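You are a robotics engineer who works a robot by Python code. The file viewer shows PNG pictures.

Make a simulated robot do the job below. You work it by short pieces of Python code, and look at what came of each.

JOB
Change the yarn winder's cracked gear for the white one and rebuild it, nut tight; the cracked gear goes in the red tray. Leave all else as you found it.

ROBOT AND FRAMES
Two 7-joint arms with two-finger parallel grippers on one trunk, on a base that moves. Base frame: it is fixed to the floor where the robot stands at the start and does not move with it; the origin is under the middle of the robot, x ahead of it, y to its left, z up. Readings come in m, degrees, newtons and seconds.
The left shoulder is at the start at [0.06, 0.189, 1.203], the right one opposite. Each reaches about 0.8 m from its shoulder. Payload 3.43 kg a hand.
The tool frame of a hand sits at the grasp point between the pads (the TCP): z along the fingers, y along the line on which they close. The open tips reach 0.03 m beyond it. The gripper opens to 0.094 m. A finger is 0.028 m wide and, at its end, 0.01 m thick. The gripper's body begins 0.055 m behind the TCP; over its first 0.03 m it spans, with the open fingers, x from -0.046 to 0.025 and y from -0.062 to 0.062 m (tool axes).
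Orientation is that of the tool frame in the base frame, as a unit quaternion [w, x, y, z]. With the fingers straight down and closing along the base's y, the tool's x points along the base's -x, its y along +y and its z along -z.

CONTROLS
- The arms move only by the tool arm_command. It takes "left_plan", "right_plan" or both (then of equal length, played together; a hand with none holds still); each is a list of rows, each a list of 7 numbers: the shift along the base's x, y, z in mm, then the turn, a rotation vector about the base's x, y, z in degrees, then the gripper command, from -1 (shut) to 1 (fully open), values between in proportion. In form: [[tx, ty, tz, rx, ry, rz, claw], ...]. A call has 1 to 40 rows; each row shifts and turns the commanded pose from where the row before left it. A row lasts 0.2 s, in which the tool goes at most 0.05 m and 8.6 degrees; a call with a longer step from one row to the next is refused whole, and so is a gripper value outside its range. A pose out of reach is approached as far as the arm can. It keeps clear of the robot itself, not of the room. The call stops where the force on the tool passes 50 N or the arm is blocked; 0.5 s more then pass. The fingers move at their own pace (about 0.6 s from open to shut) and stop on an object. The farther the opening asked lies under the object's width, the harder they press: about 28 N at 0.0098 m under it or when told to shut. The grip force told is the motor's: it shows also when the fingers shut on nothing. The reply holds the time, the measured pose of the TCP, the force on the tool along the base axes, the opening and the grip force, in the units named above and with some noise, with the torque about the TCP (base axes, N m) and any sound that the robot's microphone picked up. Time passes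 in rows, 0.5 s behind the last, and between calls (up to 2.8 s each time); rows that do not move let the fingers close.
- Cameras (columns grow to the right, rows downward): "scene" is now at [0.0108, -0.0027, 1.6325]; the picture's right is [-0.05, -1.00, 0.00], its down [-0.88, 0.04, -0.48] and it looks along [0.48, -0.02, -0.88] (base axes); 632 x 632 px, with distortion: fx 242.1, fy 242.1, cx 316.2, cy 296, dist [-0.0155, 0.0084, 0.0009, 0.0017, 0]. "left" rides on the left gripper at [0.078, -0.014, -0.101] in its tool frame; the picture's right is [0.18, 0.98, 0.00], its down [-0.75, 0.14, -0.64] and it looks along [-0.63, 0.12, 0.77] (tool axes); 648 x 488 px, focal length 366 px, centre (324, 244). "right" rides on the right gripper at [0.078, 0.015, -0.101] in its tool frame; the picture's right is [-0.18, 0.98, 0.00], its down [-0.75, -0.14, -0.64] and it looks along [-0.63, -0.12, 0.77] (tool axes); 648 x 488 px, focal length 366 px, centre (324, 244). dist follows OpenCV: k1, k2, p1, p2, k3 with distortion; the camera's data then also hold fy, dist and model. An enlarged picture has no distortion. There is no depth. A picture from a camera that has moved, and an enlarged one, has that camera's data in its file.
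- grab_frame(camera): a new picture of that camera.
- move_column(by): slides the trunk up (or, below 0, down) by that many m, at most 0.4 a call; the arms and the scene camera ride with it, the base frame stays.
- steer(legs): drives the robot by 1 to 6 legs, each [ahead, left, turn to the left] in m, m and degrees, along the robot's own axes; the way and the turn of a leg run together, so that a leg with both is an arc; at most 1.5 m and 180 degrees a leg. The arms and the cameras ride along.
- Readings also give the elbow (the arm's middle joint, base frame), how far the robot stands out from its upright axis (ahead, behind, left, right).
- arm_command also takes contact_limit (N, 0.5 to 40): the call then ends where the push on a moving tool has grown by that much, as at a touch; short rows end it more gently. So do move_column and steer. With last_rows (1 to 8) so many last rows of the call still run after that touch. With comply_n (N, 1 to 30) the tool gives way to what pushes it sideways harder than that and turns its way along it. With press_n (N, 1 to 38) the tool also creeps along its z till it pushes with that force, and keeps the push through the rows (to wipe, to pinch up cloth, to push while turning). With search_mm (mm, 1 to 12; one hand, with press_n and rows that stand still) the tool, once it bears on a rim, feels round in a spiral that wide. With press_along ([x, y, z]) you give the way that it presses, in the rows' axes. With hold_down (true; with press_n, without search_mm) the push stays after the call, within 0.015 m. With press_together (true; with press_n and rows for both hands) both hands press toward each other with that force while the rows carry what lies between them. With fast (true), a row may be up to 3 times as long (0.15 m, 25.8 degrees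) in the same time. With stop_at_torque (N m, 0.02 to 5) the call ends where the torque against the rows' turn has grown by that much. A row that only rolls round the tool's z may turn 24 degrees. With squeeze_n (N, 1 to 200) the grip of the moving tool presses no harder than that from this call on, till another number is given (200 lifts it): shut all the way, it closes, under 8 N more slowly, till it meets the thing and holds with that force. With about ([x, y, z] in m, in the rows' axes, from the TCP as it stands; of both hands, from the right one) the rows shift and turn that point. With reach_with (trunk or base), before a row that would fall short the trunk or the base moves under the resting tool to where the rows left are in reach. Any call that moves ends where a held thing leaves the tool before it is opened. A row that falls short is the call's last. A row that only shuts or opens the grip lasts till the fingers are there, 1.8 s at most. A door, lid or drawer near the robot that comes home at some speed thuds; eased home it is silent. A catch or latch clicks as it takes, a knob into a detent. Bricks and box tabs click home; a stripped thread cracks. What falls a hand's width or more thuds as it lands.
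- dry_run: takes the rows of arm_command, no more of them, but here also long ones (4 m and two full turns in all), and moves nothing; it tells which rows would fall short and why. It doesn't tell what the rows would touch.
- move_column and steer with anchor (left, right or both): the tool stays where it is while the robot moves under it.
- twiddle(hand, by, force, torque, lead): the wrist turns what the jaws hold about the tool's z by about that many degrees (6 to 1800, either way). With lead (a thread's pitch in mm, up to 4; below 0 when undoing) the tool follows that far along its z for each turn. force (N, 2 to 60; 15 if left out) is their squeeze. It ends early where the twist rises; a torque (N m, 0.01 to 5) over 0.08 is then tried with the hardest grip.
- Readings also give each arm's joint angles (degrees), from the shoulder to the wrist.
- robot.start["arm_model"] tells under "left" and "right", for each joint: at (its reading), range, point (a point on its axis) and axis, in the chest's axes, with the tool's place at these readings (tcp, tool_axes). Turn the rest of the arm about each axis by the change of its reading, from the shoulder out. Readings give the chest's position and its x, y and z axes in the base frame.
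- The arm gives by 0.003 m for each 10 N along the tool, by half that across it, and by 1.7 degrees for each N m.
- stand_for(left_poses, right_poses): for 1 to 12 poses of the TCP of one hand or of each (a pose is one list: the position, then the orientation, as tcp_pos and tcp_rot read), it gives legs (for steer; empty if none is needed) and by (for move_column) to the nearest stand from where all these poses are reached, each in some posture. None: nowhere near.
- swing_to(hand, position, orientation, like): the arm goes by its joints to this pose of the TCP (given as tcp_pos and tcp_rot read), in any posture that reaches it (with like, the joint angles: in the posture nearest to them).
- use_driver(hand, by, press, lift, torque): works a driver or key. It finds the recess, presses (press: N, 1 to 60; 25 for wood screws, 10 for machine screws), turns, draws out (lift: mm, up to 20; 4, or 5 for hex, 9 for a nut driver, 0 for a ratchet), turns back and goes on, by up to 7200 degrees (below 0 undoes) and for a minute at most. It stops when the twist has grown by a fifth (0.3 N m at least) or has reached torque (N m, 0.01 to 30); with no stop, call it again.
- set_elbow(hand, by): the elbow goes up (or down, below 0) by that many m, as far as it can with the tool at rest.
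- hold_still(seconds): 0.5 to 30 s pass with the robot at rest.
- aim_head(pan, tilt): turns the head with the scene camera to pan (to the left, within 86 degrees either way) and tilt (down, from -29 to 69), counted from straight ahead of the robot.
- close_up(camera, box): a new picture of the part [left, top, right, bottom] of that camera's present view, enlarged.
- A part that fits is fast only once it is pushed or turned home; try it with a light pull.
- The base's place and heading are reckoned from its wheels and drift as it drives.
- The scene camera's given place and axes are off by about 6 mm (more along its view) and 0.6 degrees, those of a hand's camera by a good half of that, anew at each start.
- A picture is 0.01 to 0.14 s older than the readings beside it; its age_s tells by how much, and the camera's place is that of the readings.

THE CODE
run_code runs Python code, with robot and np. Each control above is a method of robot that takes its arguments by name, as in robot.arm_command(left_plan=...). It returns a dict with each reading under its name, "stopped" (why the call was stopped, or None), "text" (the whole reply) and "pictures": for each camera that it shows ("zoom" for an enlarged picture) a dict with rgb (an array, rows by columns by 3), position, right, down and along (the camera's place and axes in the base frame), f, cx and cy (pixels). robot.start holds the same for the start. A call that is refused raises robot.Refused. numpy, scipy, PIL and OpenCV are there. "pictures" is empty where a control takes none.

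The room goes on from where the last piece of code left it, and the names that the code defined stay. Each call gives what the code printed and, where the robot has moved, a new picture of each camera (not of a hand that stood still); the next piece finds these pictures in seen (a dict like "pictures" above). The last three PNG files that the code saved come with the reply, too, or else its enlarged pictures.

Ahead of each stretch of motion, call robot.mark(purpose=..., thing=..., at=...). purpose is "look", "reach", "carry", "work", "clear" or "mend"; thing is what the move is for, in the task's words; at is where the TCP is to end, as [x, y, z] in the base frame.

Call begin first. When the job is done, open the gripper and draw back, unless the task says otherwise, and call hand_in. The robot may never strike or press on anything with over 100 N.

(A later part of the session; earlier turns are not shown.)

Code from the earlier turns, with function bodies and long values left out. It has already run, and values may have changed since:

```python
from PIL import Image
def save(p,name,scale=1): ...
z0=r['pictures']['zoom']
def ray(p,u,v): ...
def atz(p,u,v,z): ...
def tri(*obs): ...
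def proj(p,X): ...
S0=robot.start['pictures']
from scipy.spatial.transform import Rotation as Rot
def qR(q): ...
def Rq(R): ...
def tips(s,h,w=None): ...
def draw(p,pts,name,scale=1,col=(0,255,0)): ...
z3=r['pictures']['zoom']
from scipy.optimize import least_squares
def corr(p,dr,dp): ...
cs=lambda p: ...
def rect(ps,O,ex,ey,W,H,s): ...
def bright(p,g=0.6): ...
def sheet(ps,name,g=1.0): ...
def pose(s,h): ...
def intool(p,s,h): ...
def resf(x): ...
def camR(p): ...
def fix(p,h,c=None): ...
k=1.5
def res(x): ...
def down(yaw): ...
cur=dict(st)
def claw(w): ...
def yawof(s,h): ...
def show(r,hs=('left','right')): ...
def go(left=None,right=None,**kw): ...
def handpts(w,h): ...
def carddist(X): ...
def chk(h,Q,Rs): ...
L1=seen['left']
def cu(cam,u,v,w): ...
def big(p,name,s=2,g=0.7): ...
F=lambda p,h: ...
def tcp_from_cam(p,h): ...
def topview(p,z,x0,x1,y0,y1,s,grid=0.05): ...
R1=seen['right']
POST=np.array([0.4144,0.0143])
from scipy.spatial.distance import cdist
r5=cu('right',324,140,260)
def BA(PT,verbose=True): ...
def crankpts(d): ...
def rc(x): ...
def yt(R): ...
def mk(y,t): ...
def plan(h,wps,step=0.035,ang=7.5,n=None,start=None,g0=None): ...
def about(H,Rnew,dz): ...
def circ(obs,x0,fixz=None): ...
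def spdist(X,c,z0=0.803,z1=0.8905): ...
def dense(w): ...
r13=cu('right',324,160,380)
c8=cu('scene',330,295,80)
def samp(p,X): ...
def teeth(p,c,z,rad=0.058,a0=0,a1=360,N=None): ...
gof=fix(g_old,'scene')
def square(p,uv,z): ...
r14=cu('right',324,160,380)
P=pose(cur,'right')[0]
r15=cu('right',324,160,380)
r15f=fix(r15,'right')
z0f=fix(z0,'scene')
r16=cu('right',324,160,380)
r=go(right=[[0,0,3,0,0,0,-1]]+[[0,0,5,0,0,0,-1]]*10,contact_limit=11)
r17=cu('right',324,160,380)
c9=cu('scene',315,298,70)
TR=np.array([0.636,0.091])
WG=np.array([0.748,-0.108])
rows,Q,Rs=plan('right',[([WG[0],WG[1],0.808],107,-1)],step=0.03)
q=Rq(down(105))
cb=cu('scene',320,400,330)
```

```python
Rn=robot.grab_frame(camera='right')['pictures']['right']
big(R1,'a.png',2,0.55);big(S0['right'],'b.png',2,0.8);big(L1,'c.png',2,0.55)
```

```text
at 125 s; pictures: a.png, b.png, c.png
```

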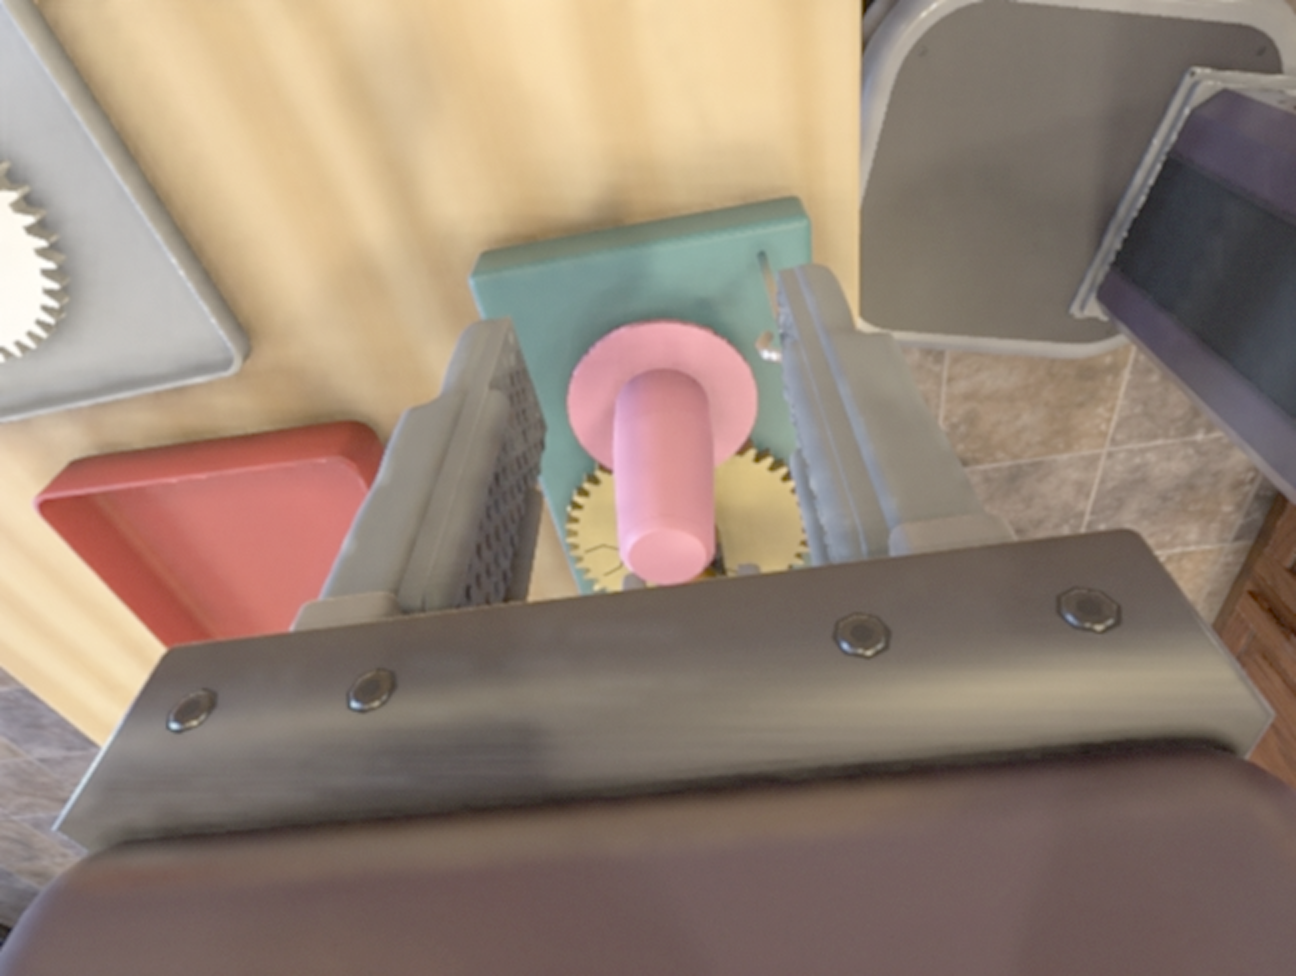

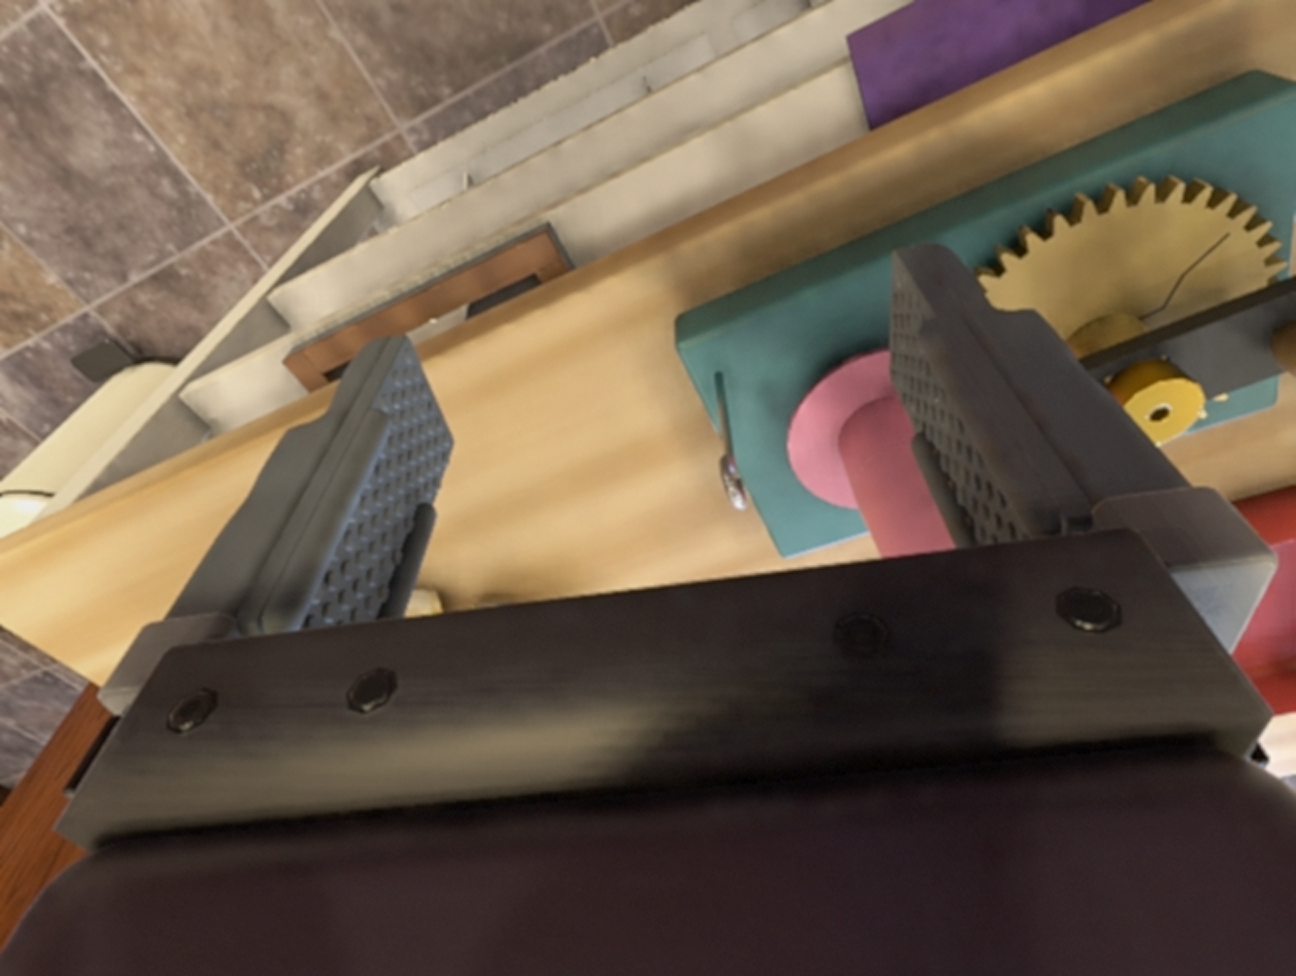

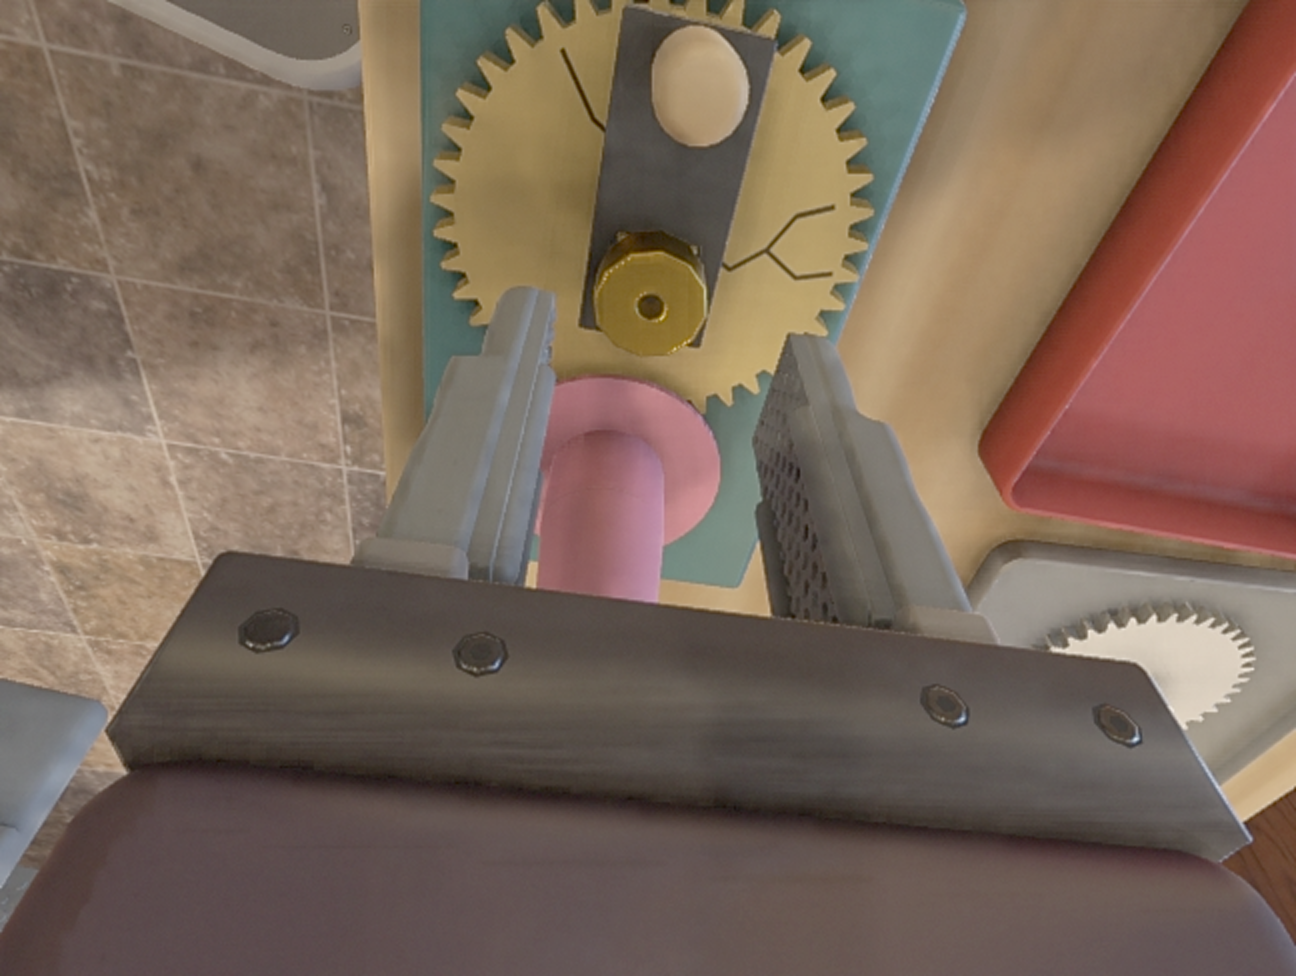

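```python
R1f=fix(R1,'right');L1f=fix(L1,'left');S0r=fix(S0['right'],'right')
X,e=tri((R1f,923/2,51/2),(L1f,347/2,29/2));print('screw',X,e,atz(R1f,1262/2,49/2,X[2]))
zb=X[2]
for u,v in [(862,60),(885,15),(862,140),(1000,0),(1290,25),(865,335),(960,350),(1080,358),(1135,340)]: print('base',atz(R1f,u/2,v/2,zb-0.01).round(3))
for u,v in [(108,0),(280,80),(320,89),(360,85)]: print('base L',atz(L1f,u/2,v/2,zb-0.01).round(3))
nt=lambda X:(round(X[0]*0.9659+X[1]*0.2588,3),round(-X[0]*0.2588+X[1]*0.9659,3))
print('table edge',[nt(atz(R1f,u/2,v/2,0.76)) for u,v in[(861,20),(860,300)]],[nt(atz(L1f,u/2,v/2,0.76)) for u,v in[(359,5),(388,510)]])
print('foot',[nt(atz(S0r,u/2,v/2,0.0)) for u,v in[(378,165),(700,2)]])
s_=cu('scene',395,325,90);big(s_,'a.png',1.5,0.7)
print('side panel',tri((S0r,847/2,37/2),(z0f,702/2,935/2)),nt(tri((S0r,847/2,37/2),(z0f,702/2,935/2))[0]))
print('scene floor corner',[nt(atz(z0f,u/2,v/2,0.0)) for u,v in[(1118,942)]])
for name,poses in dict(tray=[[*TR,0.804]+q,[*TR,0.86]+q],white=[[*WG,0.808]+q,[*WG,0.86]+q]).items():
    print(name,robot.stand_for(right_poses=[[float(x) for x in p] for p in poses])['text'])
allr=[[float(x) for x in p] for p in [[*TR,0.804]+q,[*WG,0.808]+q,[*WG,0.87]+q,[*TR,0.87]+q,[0.4144,0.0143,0.83]+q,[0.4144,0.0143,0.89]+q,[0.503,-0.179,0.82]+q]]
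print(robot.stand_for(right_poses=allr,left_poses=[[0.4144,0.0143,0.86]+[float(x) for x in Rq(down(60))]])['text'])
```

```text
screw [ 0.1796 -0.1238  0.257 ] [0.0002, 0.0002] [-0.14419254 -0.15185159  0.257     ]
base [ 0.233 -0.11   0.247]
base [ 0.221 -0.148  0.247]
base [ 0.213 -0.038  0.247]
base [ 0.118 -0.169  0.247]
base [-0.166 -0.172  0.247]
base [0.147 0.184 0.247]
base [0.022 0.195 0.247]
base [-0.136  0.194  0.247]
base [-0.192  0.164  0.247]
base L [-0.016 -0.194  0.247]
base L [ 0.128 -0.194  0.247]
base L [ 0.163 -0.186  0.247]
base L [ 0.196 -0.167  0.247]
table edge [(np.float64(0.312), np.float64(-0.296)), (np.float64(0.312), np.float64(-0.189))] [(np.float64(0.314), np.float64(-0.058)), (np.float64(0.312), np.float64(-0.25))]
foot [(np.float64(0.325), np.float64(-0.653)), (np.float64(0.342), np.float64(-0.185))]
side panel (array([ 0.3353, -0.0341,  0.5684]), [0.0014, 0.0014]) (np.float64(0.315), np.float64(-0.12))
scene floor corner [(np.float64(0.32), np.float64(-0.658))]
tray legs: [[0.0, 0.0, 60.0]]
by: -0.1
white legs: [[0.075, -0.15, 0.0], [0.0, 0.0, 90.0]]
by: -0.1
legs: None
by: None
at 125 s; pictures: scene, a.png
```

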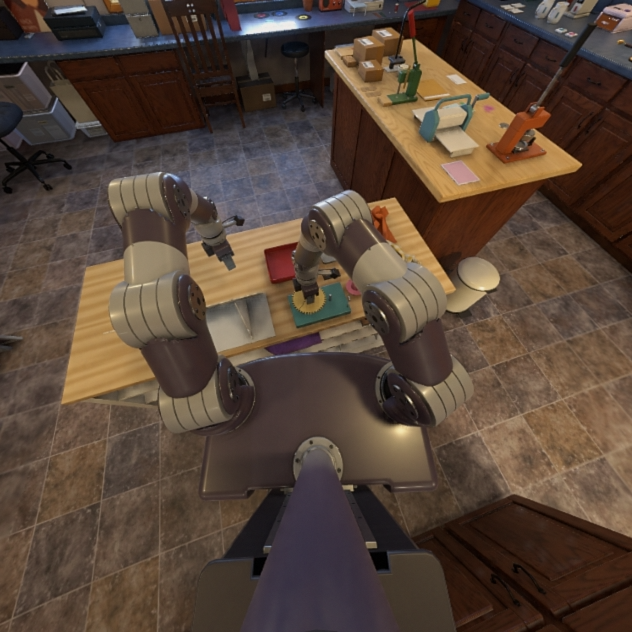

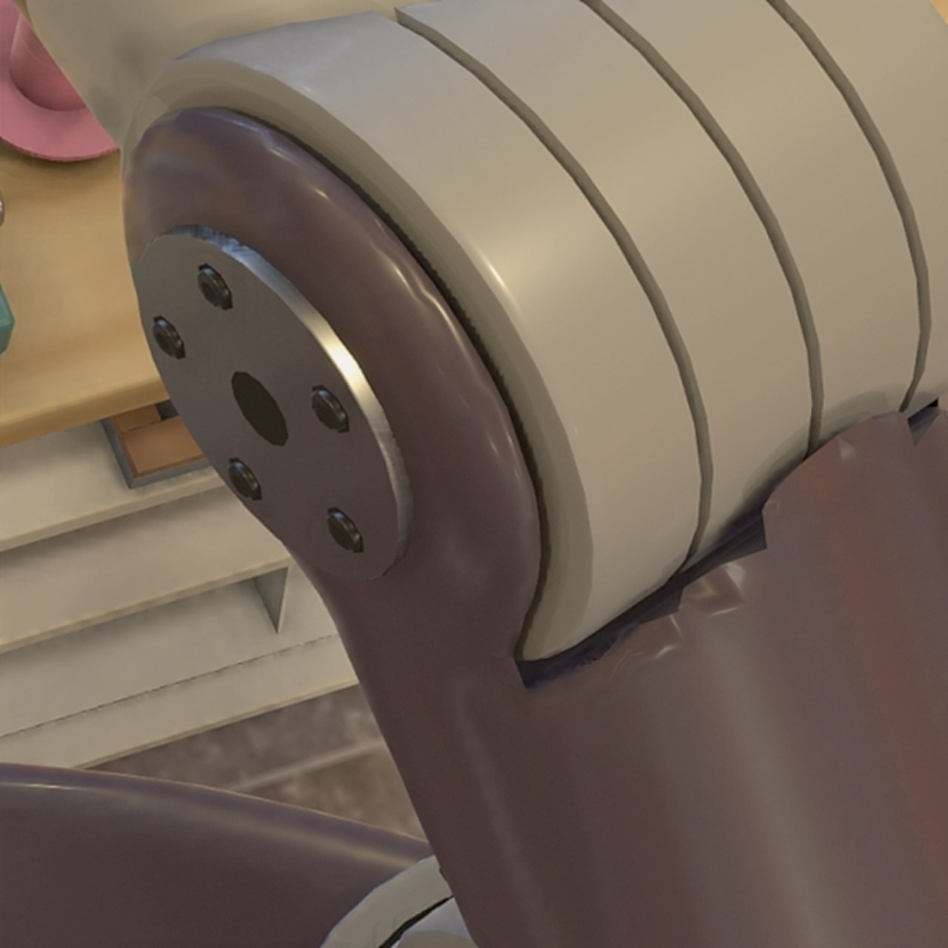

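```python
pre=cu('scene',322,285,110)
robot.mark(purpose='carry',thing='cracked gear',at=[0.634,0.082,0.804])
r=robot.steer(legs=[[0.036,-0.038,25.0]],anchor='both');cur.update(r);show(r);print(r['robot x, y, heading'],r['stands out'],r['chest position'],r['head pan, tilt'])
sc_=robot.grab_frame(camera='scene')['pictures']['scene']
u,v=proj(fix(sc_,'scene'),[0.52,-0.02,0.78]);print(u,v)
post=cu('scene',u,v,120);big(post,'a.png',1.5,0.8)
```

```text
t 128.8 stopped: None
left [0.5066 0.2786 0.9792] yaw 121.5 lean [-0.47 -0.13] F [-0.8, -0.4, 0.1] M [0.0, -0.02, 0.02] w 0.0253 g 27.5 J [-12.1, 47.1, 19.8, 65.3, -0.1, 48.1, 108.7]
right [0.4155 0.0136 0.8848] yaw 105.3 lean [-0.19 -0.43] F [0.1, -0.8, -1.1] M [-0.01, 0.03, 0.01] w 0.0316 g 28.2 J [-13.7, 33.6, 36.0, 106.3, -3.1, 4.3, -63.4]
{}
[0.0424, -0.0286, 25.0] [0.601, 0.252, 0.267, 0.268] [0.0462, -0.028, 1.2026] [-2.6, 61.2]
361.40476213584674 299.6485061850186
at 129 s; pictures: scene, a.png
```

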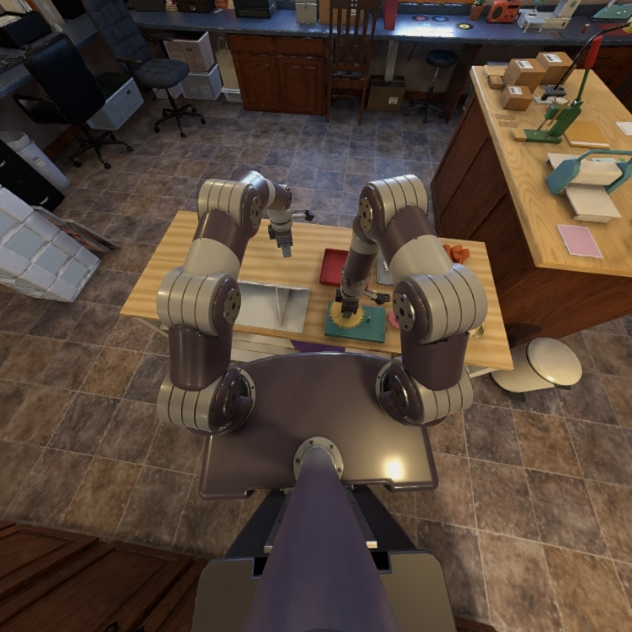

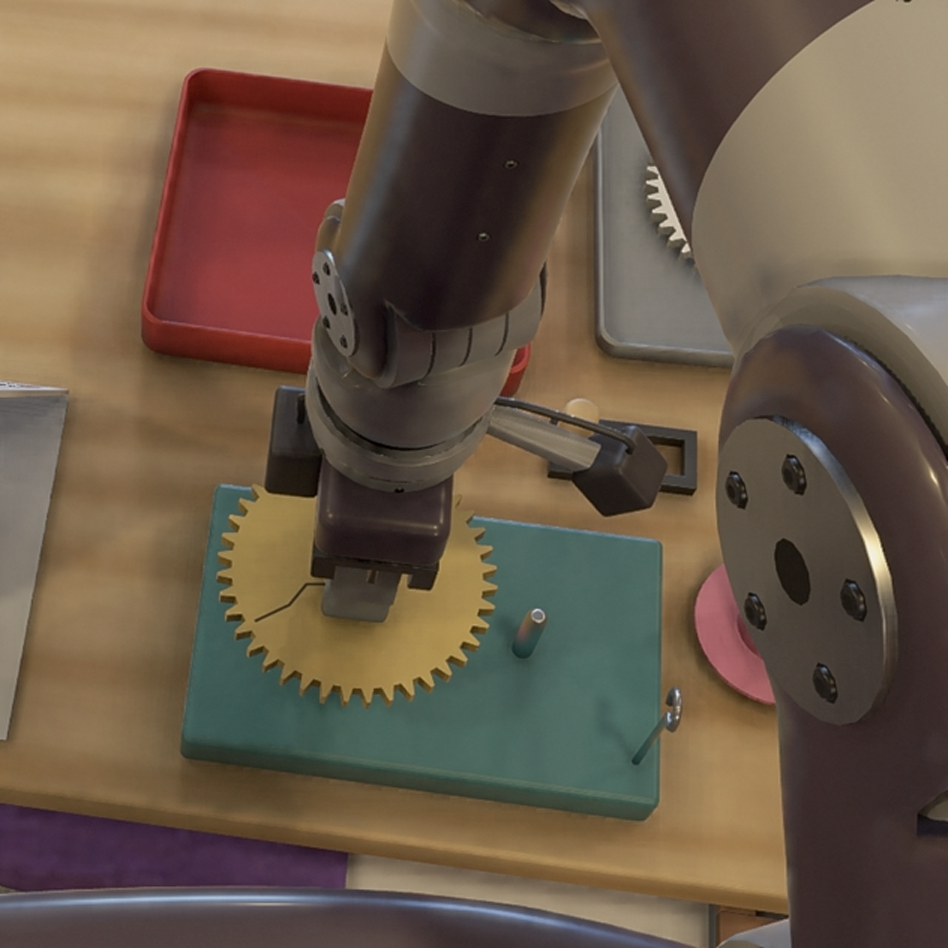

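```python
pf=fix(post,'scene');c9f=fix(c9,'scene');c8f=fix(c8,'scene')
L=[('post2',(c9f,681/k,436/k),(pf,538/k,616/k),0.828),('FR',(c9f,809/k,261/k),(pf,662/k,540/k),0.789),('FL',(c9f,106/k,445/k),(pf,216/k,486/k),0.789),
('wire',(c9f,908/k,598/k),(pf,636/k,763/k),0.789),('crank',(c8f,571/k,165/k),(pf,697/k,430/k),0.7675),('card',(fix(z3,'scene'),794/k,876/k),(pf,7/k,738/k),0.762)]
A=np.array([atz(*a,z)[:2] for n,a,b,z in L]);B=np.array([atz(*b,z)[:2] for n,a,b,z in L]);print(((B-A)*1000).round(1))
def rigid(A,B):
    a=A-A.mean(0);b=B-B.mean(0);th=np.arctan2((a[:,0]*b[:,1]-a[:,1]*b[:,0]).sum(),(a*b).sum());R=np.array([[np.cos(th),-np.sin(th)],[np.sin(th),np.cos(th)]])
    return R,B.mean(0)-R@A.mean(0),np.degrees(th)
RW,tW,thW=rigid(A,B);N_=lambda p:RW@np.array(p[:2])+tW
print(thW,N_(POST)-POST,N_(TR)-TR,N_(WG)-WG)
Rn2=robot.grab_frame(camera='right')['pictures']['right']
Image.fromarray(np.hstack([topview(fix(Rn,'right'),0.79,0.45,0.75,-0.1,0.2,2200,0.05),topview(fix(Rn2,'right'),0.79,0.45,0.75,-0.1,0.2,2200,0.05)])).save('a.png')
T2=N_([0.635,0.082])
rows,Q,Rs=plan('right',[([0.44,0.022,0.894],105,-1),([0.595,0.071,0.876],105,-1),([T2[0],T2[1],0.845],105,-1),([T2[0],T2[1],0.80],105,-1)],step=0.03)
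print(robot.dry_run(right_plan=rows)['text'])
Ql=pose(cur,'left');print([round(cdist(Ql[0]+handpts(0.026,'left')@Ql[1].T,q_[:3]+R.apply(handpts(0.032,'right'))).min(),3) for q_,R in zip(Q,Rs)])
```

```text
[[ 0.1 -2.5]
 [ 1.6 -2.8]
 [-0.1 -2. ]
 [-0.1 -2.9]
 [ 1.3 -2.7]
 [ 2.2 -1.9]]
-0.12515877708289003 [ 0.00092682 -0.00237035] [ 0.00109383 -0.0028546 ] [ 0.00065886 -0.00309878]
every row is in reach
[np.float64(0.153), np.float64(0.151), np.float64(0.138), np.float64(0.12), np.float64(0.106), np.float64(0.099), np.float64(0.099), np.float64(0.1), np.float64(0.104), np.float64(0.111), np.float64(0.126), np.float64(0.144), np.float64(0.162), np.float64(0.166)]
at 129 s; pictures: scene, a.png
```

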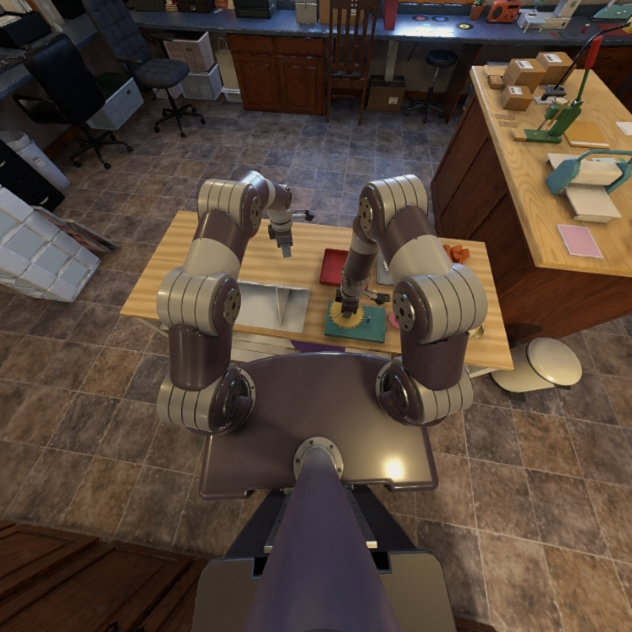

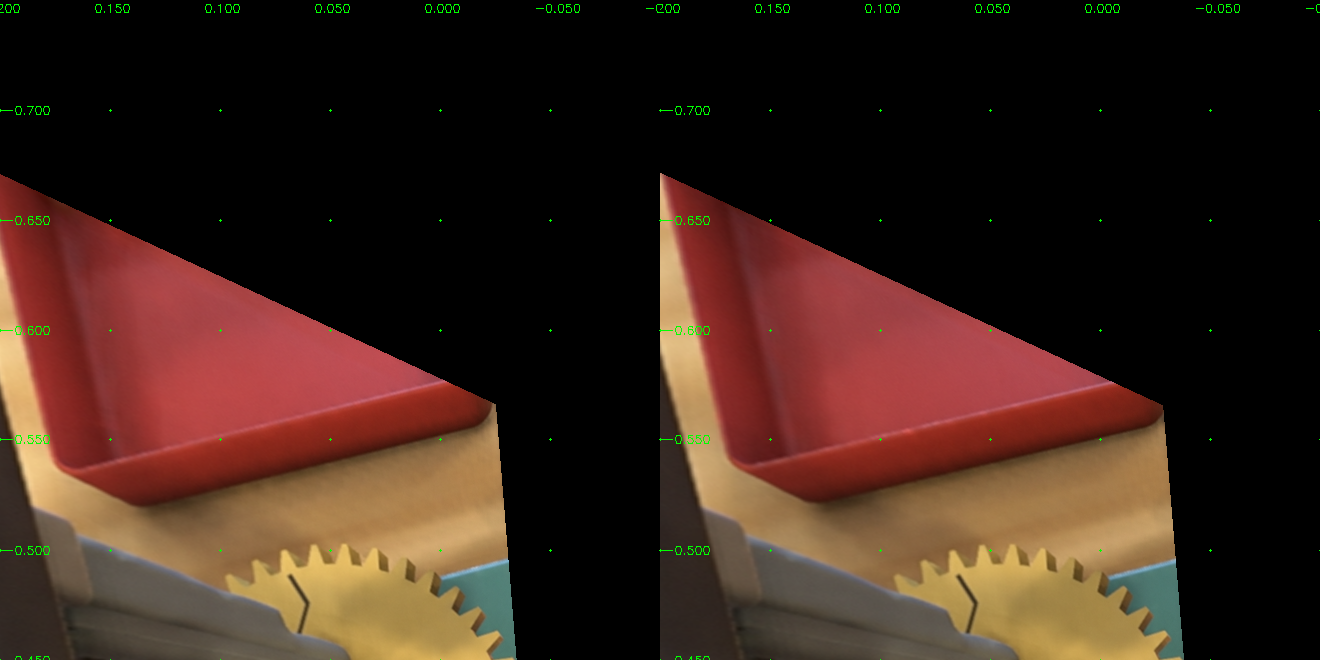

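```python
rows,Q,Rs=plan('right',[([0.44,0.022,0.894],105,-1),([0.595,0.071,0.876],105,-1),([T2[0],T2[1],0.845],105,-1),([T2[0],T2[1],0.813],105,-1)],step=0.03)
r=go(right=rows)
r=go(right=[[0,0,-3,0,0,0,-1]]+[[0,0,-1.5,0,0,0,-1]]*9,contact_limit=3)
u,v=proj(fix(sc_,'scene'),[0.43,-0.02,0.80]);c10=cu('scene',u,v,64);big(c10,'a.png',1.5,0.8)
```

```text
t 132.0 stopped: None
right [0.6349 0.0787 0.8119] yaw 105.3 lean [0.05 0.25] F [0.0, -0.2, -1.5] M [0.03, 0.04, 0.02] w 0.0316 g 28.8 J [-4.1, 79.5, 10.0, 49.0, 0.3, 41.1, -76.4]
{"right joints allow a turn about the tool's z of": [240.0, -90.0]}
t 133.8 stopped: stopped in row 6 (right hand): the force on the tool changed by as much as was asked; the commanded pose now lies on the row's line, as far along as the tool got
right [0.6369 0.0795 0.8065] yaw 105.1 lean [ 0. -0.] F [-0.6, -0.4, -1.6] M [0.03, -0.01, 0.04] w 0.0316 g 28.1 J [-4.1, 81.0, 9.4, 47.7, -0.1, 41.7, -76.0]
{"right joints allow a turn about the tool's z of": [240.0, -90.0], 'stopped in row 6 (right hand)': "the force on the tool changed by as much as was asked; the commanded pose now lies on the row's line, as far along as the tool got"}
at 134 s; pictures: scene, right, a.png
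```

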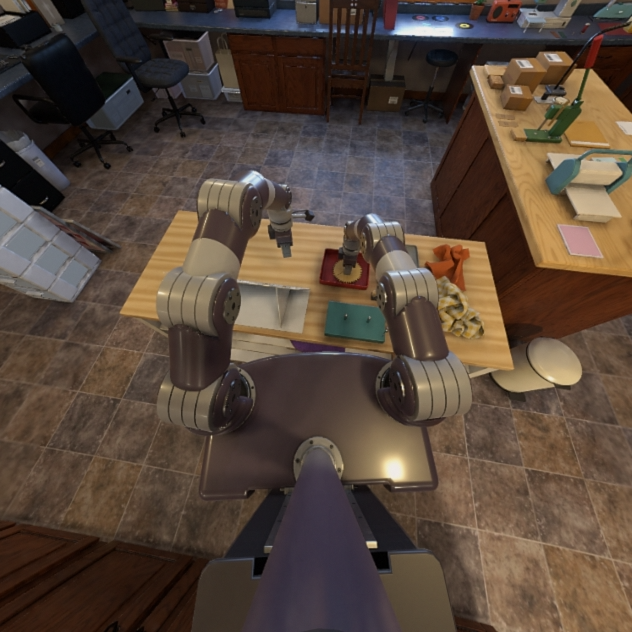

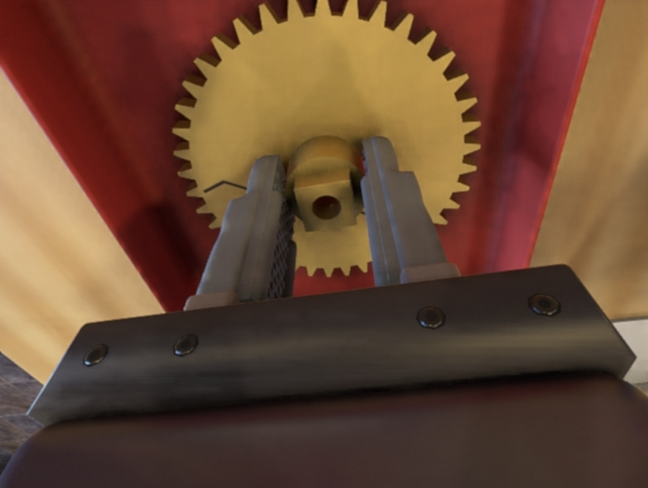

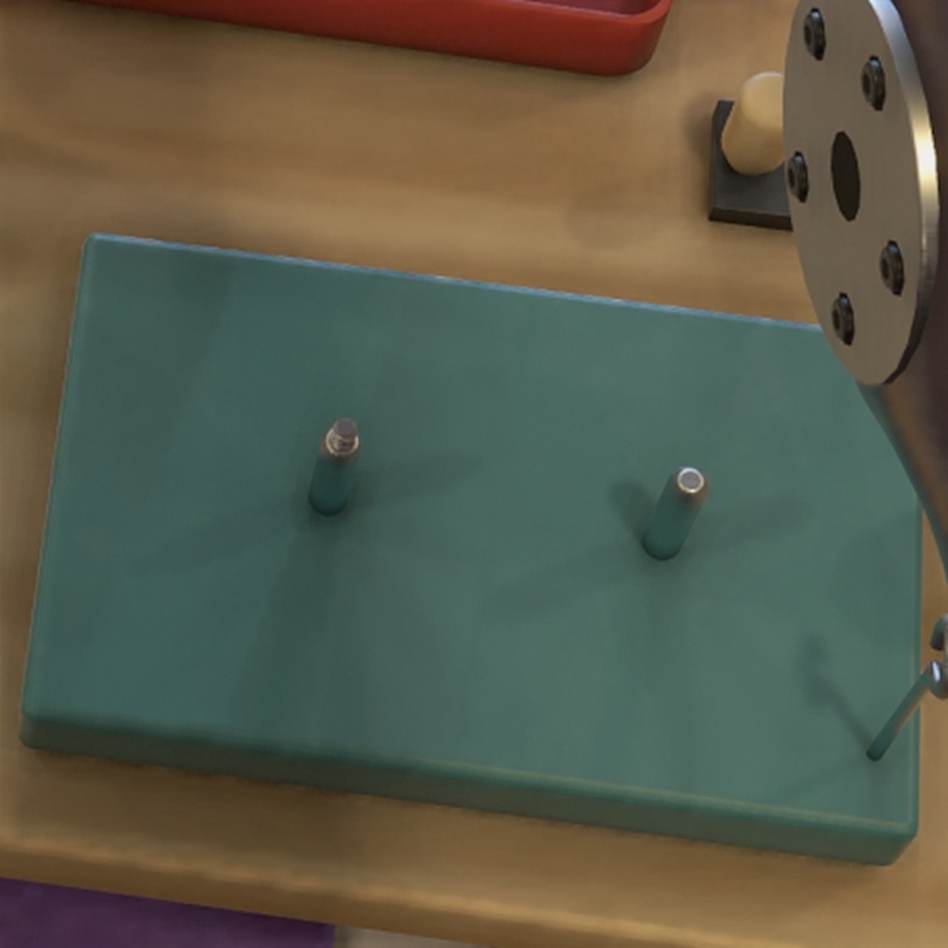

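```python
def leanxy(az,deg): # fingers point toward azimuth az
    a=np.radians(az);return (deg*np.sin(a),-deg*np.cos(a))
YW=40.0;LW=13.0;tw=leanxy(YW,LW);Rw=mk(YW,tw);print(Rw.as_matrix().round(3))
WG2=N_(WG)
Gw=np.r_[WG2,0.772+0.0065]-0.03*Rw.as_matrix()[:,2];Hw=Gw+[0,0,0.04]
print(Gw)
P=pose(cur,'right')[0]
rows,Q,Rs=plan('right',[([P[0],P[1],0.838],105,claw(0.048)),([0.655,0.035,0.862],88,claw(0.048),np.array(tw)*0.25),(Hw,YW,claw(0.048),tw)],step=0.03,g0=claw(0.048))
print(len(rows),robot.dry_run(right_plan=rows+[[0,0,-20,0,0,0,0]]*2)['text'])
```

```text
[[-0.746 -0.643  0.172]
 [-0.626  0.766  0.145]
 [-0.225  0.    -0.974]]
[ 0.74348919 -0.11543665  0.8077311 ]
13 every row is in reach
at 134 s; pictures: scene
```

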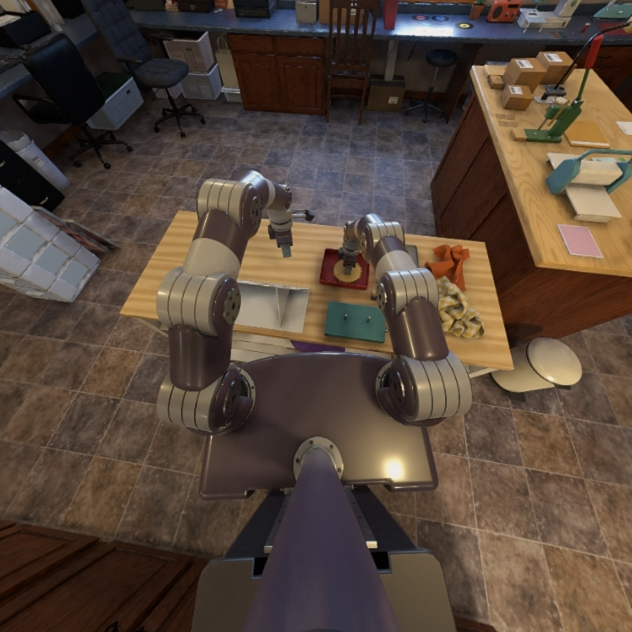

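```python
robot.mark(purpose='clear',thing='cracked gear',at=[0.637,0.08,0.845])
r=go(right=[[0,0,-0.3,0,0,0,claw(0.048)]])
robot.mark(purpose='reach',thing='white gear',at=[float(x) for x in Gw])
r=go(right=rows)
r18=cu('right',324,160,420);big(r18,'a.png',2,0.9)
u,v=proj(fix(sc_,'scene'),[0.68,0.0,0.78]);c11=cu('scene',u,v,100);big(c11,'b.png',1.5,0.8)
```

```text
t 134.3 stopped: None
right [0.6371 0.0795 0.8065] yaw 105.1 lean [-0.07 -0.09] F [-1.3, 0.5, -0.2] M [0.03, 0.0, 0.06] w 0.0481 g 0.0 J [-4.1, 81.2, 9.3, 47.4, 0.0, 42.0, -76.0]
{"right joints allow a turn about the tool's z of": [240.0, -90.0]}
t 138.0 stopped: None
right [ 0.7436 -0.1158  0.8493] yaw 40.0 lean [9.75 8.15] F [-0.3, -0.6, 0.2] M [-0.03, 0.03, 0.0] w 0.0481 g 0.0 J [21.7, 75.5, 10.8, 49.4, 13.4, 34.5, -47.2]
{"right joints allow a turn about the tool's z of": [220.0, -120.0]}
at 138 s; pictures: scene, right, a.png, b.png
```

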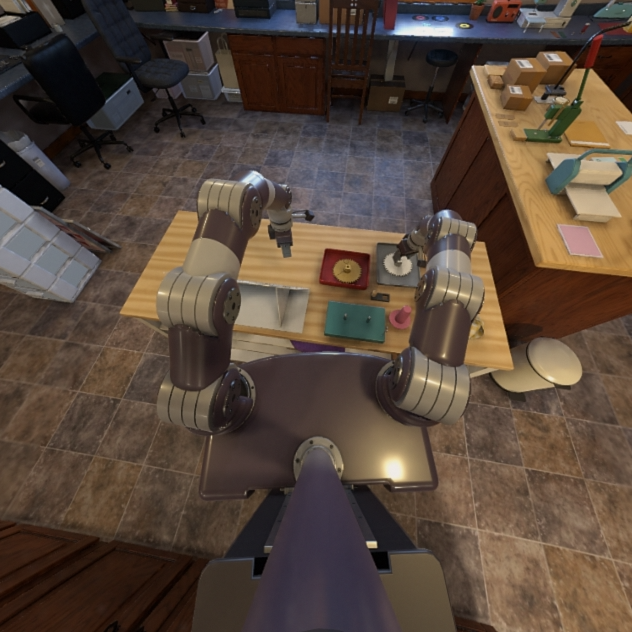

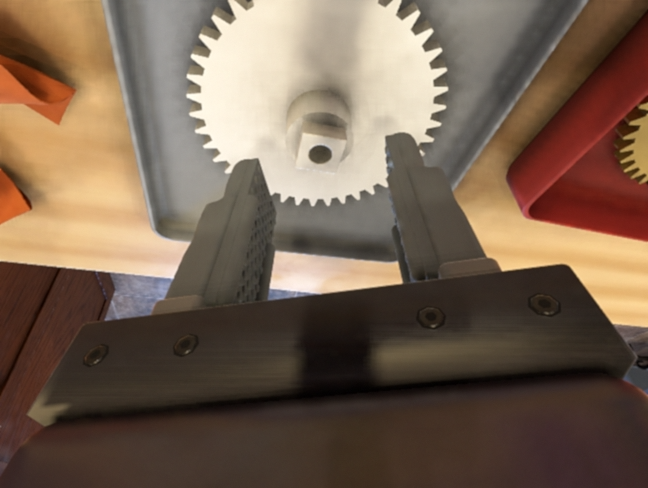

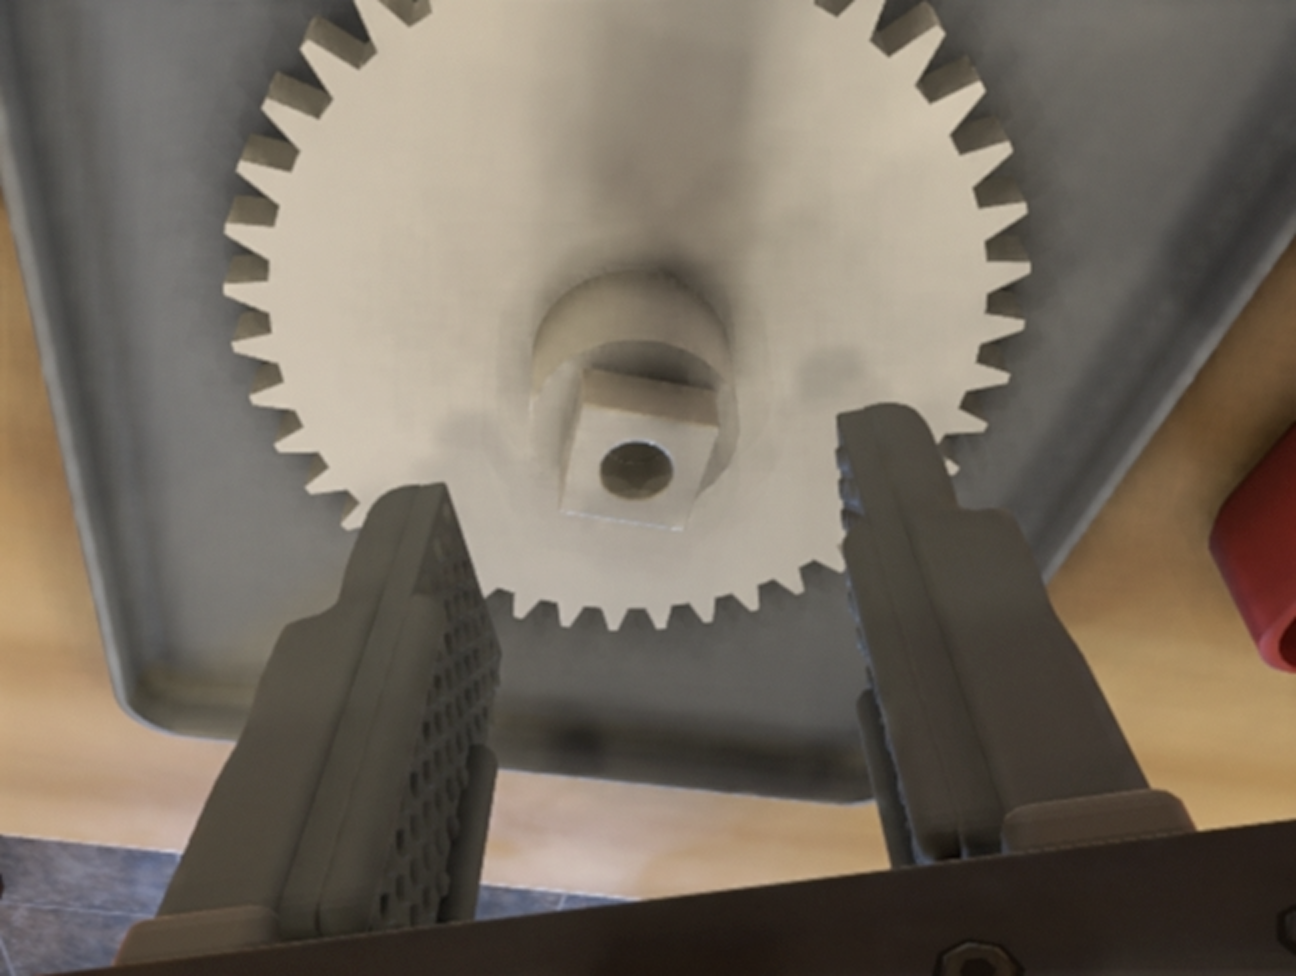

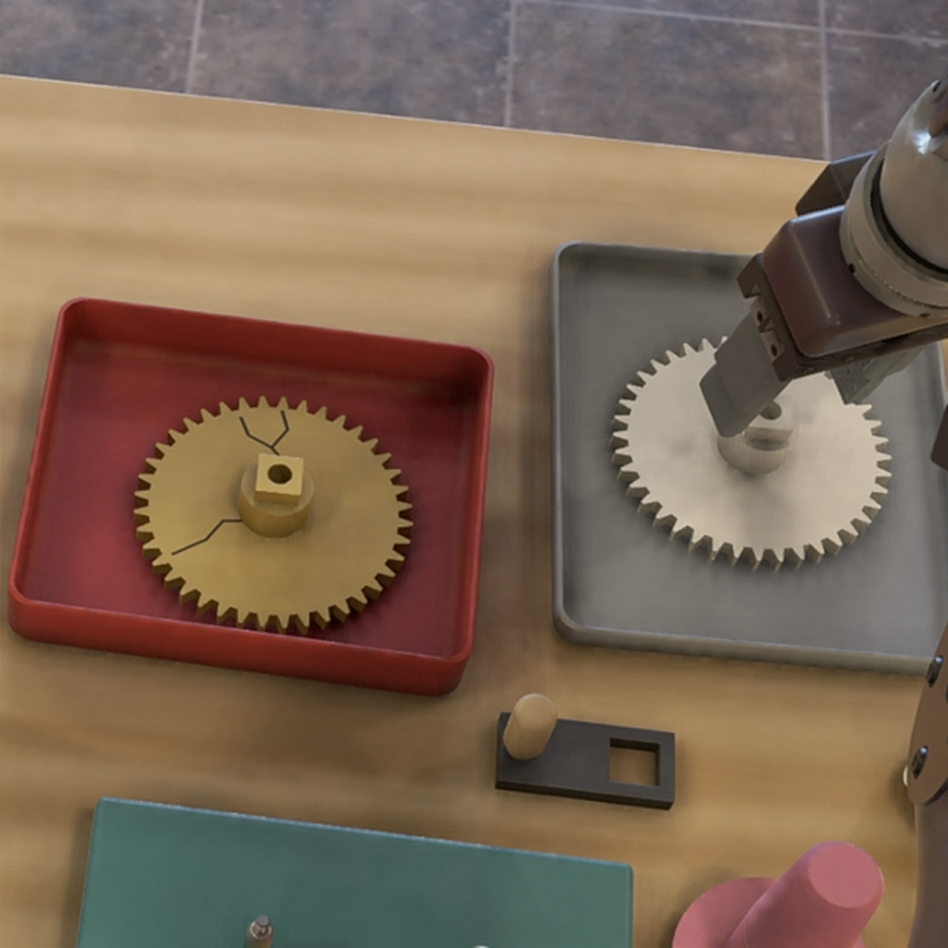

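```python
def fitgear(p,tips_,bore,x0,fixd,free):
    # x: cx,cy,z(top of disc),phase,Rt,hb,tiltx,tilty
    x0=np.array(x0,float);idx=list(free)
    def full(y): x=x0.copy();x[idx]=y;return x
    a=np.array([atz(p,u,v,x0[2]) for u,v in tips_])[:,:2];c=least_squares(lambda c:np.linalg.norm(a-c[:2],axis=1)-c[2],[x0[0],x0[1],0.06],x_scale=0.001).x[:2]
    an=np.degrees(np.arctan2(*(a-c).T[::-1]));x0[3]=np.degrees(np.angle(np.exp(1j*np.radians(an*40)).sum()))/40;kk=np.round((an-x0[3])/9)
    def f(y):
        x=full(y);R=Rot.from_rotvec(np.radians([x[6],x[7],0]));r=[]
        for (u,v),k_ in zip(tips_,kk):
            t=np.radians(x[3]+9*k_);r+=list(proj(p,x[:3]+R.apply([x[4]*np.cos(t),x[4]*np.sin(t),0]))-[u,v])
        if bore is not None: r+=list(2*(proj(p,x[:3]+R.apply([0,0,x[5]]))-bore))
        return r
    s=least_squares(f,x0[idx],x_scale=np.array([.001,.001,.001,1,.001,.001,1,1])[idx]);return full(s.x).round(4),round(float(np.std(s.fun)),2)
h2=lambda L:[(u/2,v/2) for u,v in L]
t_old=h2([(253,80),(195,152),(154,230),(130,310),(122,388),(126,466),(143,538),(171,604),(207,665),(533,877),(595,885),(657,888),(783,871),(843,853),(1133,586),(1158,517),(1170,443),(1170,365),(1157,287),(1128,205),(1081,128),(1018,58)])
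print('old',fitgear(r15f,t_old,(323,326),[0.4144,0.0143,0.798,0,0.062,0.0265,0,0],None,[0,1,3,4,5]))
print('old',fitgear(r15f,t_old,(323,326),[0.4144,0.0143,0.798,0,0.062,0.0265,0,0],None,[0,1,3,4,5,6,7]))
r18f=fix(r18,'right')
t_new=h2([(303,47),(264,106),(238,168),(225,228),(224,289),(233,346),(251,400),(277,448),(308,490),(345,527),(521,618),(567,625),(613,628),(660,627),(707,621),(753,609),(798,592),(986,428),(1009,378),(1024,324),(1030,267),(1027,209),(1012,149),(984,89),(944,33)])
xo=fitgear(r15f,t_old,(323,326),[0.4144,0.0143,0.798,0,0.062,0.0265,0,0],None,[0,1,3,4,5])[0]
xw,e=fitgear(r18f,t_new,(318,234.5),[*WG2,0.772,0,xo[4],xo[5],0,0],None,[0,1,2,3]);print('new',xw,e)
print('new',fitgear(r18f,t_new,(318,234.5),[*WG2,0.772,0,xo[4],xo[5],0,0],None,[0,1,2,3,6,7]))
print(square(r18f,h2([(581,404),(719,427),(683,530),(562,511)]),xw[2]+xo[5]))
c11f=fix(c11,'scene');print('old gear in tray by scene',[atz(c11f,280/k,473/k,z).round(4) for z in(0.799,)], 'stud',atz(c11f,262/k,922/k,0.8345).round(4))
```

```text
old (array([ 0.4143,  0.0153,  0.798 , -3.0495,  0.0619,  0.0262,  0.    ,
        0.    ]), 1.01)
old (array([ 0.4143,  0.0154,  0.798 , -2.9681,  0.0619,  0.0258, -0.5401,
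        0.2211]), 0.82)
new [ 0.7546 -0.1115  0.7711 -1.1844  0.0619  0.0262  0.      0.    ] 0.63
new (array([ 0.7546, -0.1115,  0.7711, -1.14  ,  0.0619,  0.0262, -0.0163,
        0.2418]), 0.59)
(array([ 0.7547, -0.1115]), array([0.0193, 0.0197, 0.0196, 0.0189]), 17.19)
old gear in tray by scene [array([0.6354, 0.077 , 0.799 ])] stud [0.4138 0.0119 0.8345]
at 138 s; pictures: none, as the robot has not moved
```

```python
Gw=np.r_[xw[:2],xw[2]+0.0066]-0.03*Rw.as_matrix()[:,2];print(Gw)
rows,Q,Rs=plan('right',[(Gw+[0,0,0.02],YW,claw(0.046),tw),(Gw,YW,claw(0.044),tw)],step=0.014)
d=robot.dry_run(right_plan=rows)['text'];print(d)
assert 'every row' in d
r=go(right=rows)
r19=cu('right',324,160,420);big(r19,'a.png',2,0.9)
P,Rm=pose(cur,'right');print(P+0.03*Rm[:,2],yt(Rm),tw)
```

```text
[ 0.74943032 -0.11583787  0.8069311 ]
every row is in reach
t 139.6 stopped: None
right [ 0.7508 -0.1151  0.8053] yaw 39.8 lean [9.8  8.39] F [0.2, -0.8, 0.7] M [-0.01, -0.02, 0.02] w 0.0443 g 0.0 J [21.7, 86.5, 7.0, 39.9, 13.1, 36.6, -46.3]
{"right joints allow a turn about the tool's z of": [220.0, -120.0]}
[ 0.75593193 -0.11070624  0.77607059] (np.float64(39.78879635582854), array([ 8.46405529, -9.88606469])) (np.float64(8.35623892592501), np.float64(-9.958577760546714))
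at 140 s; pictures: scene, right, a.png
```

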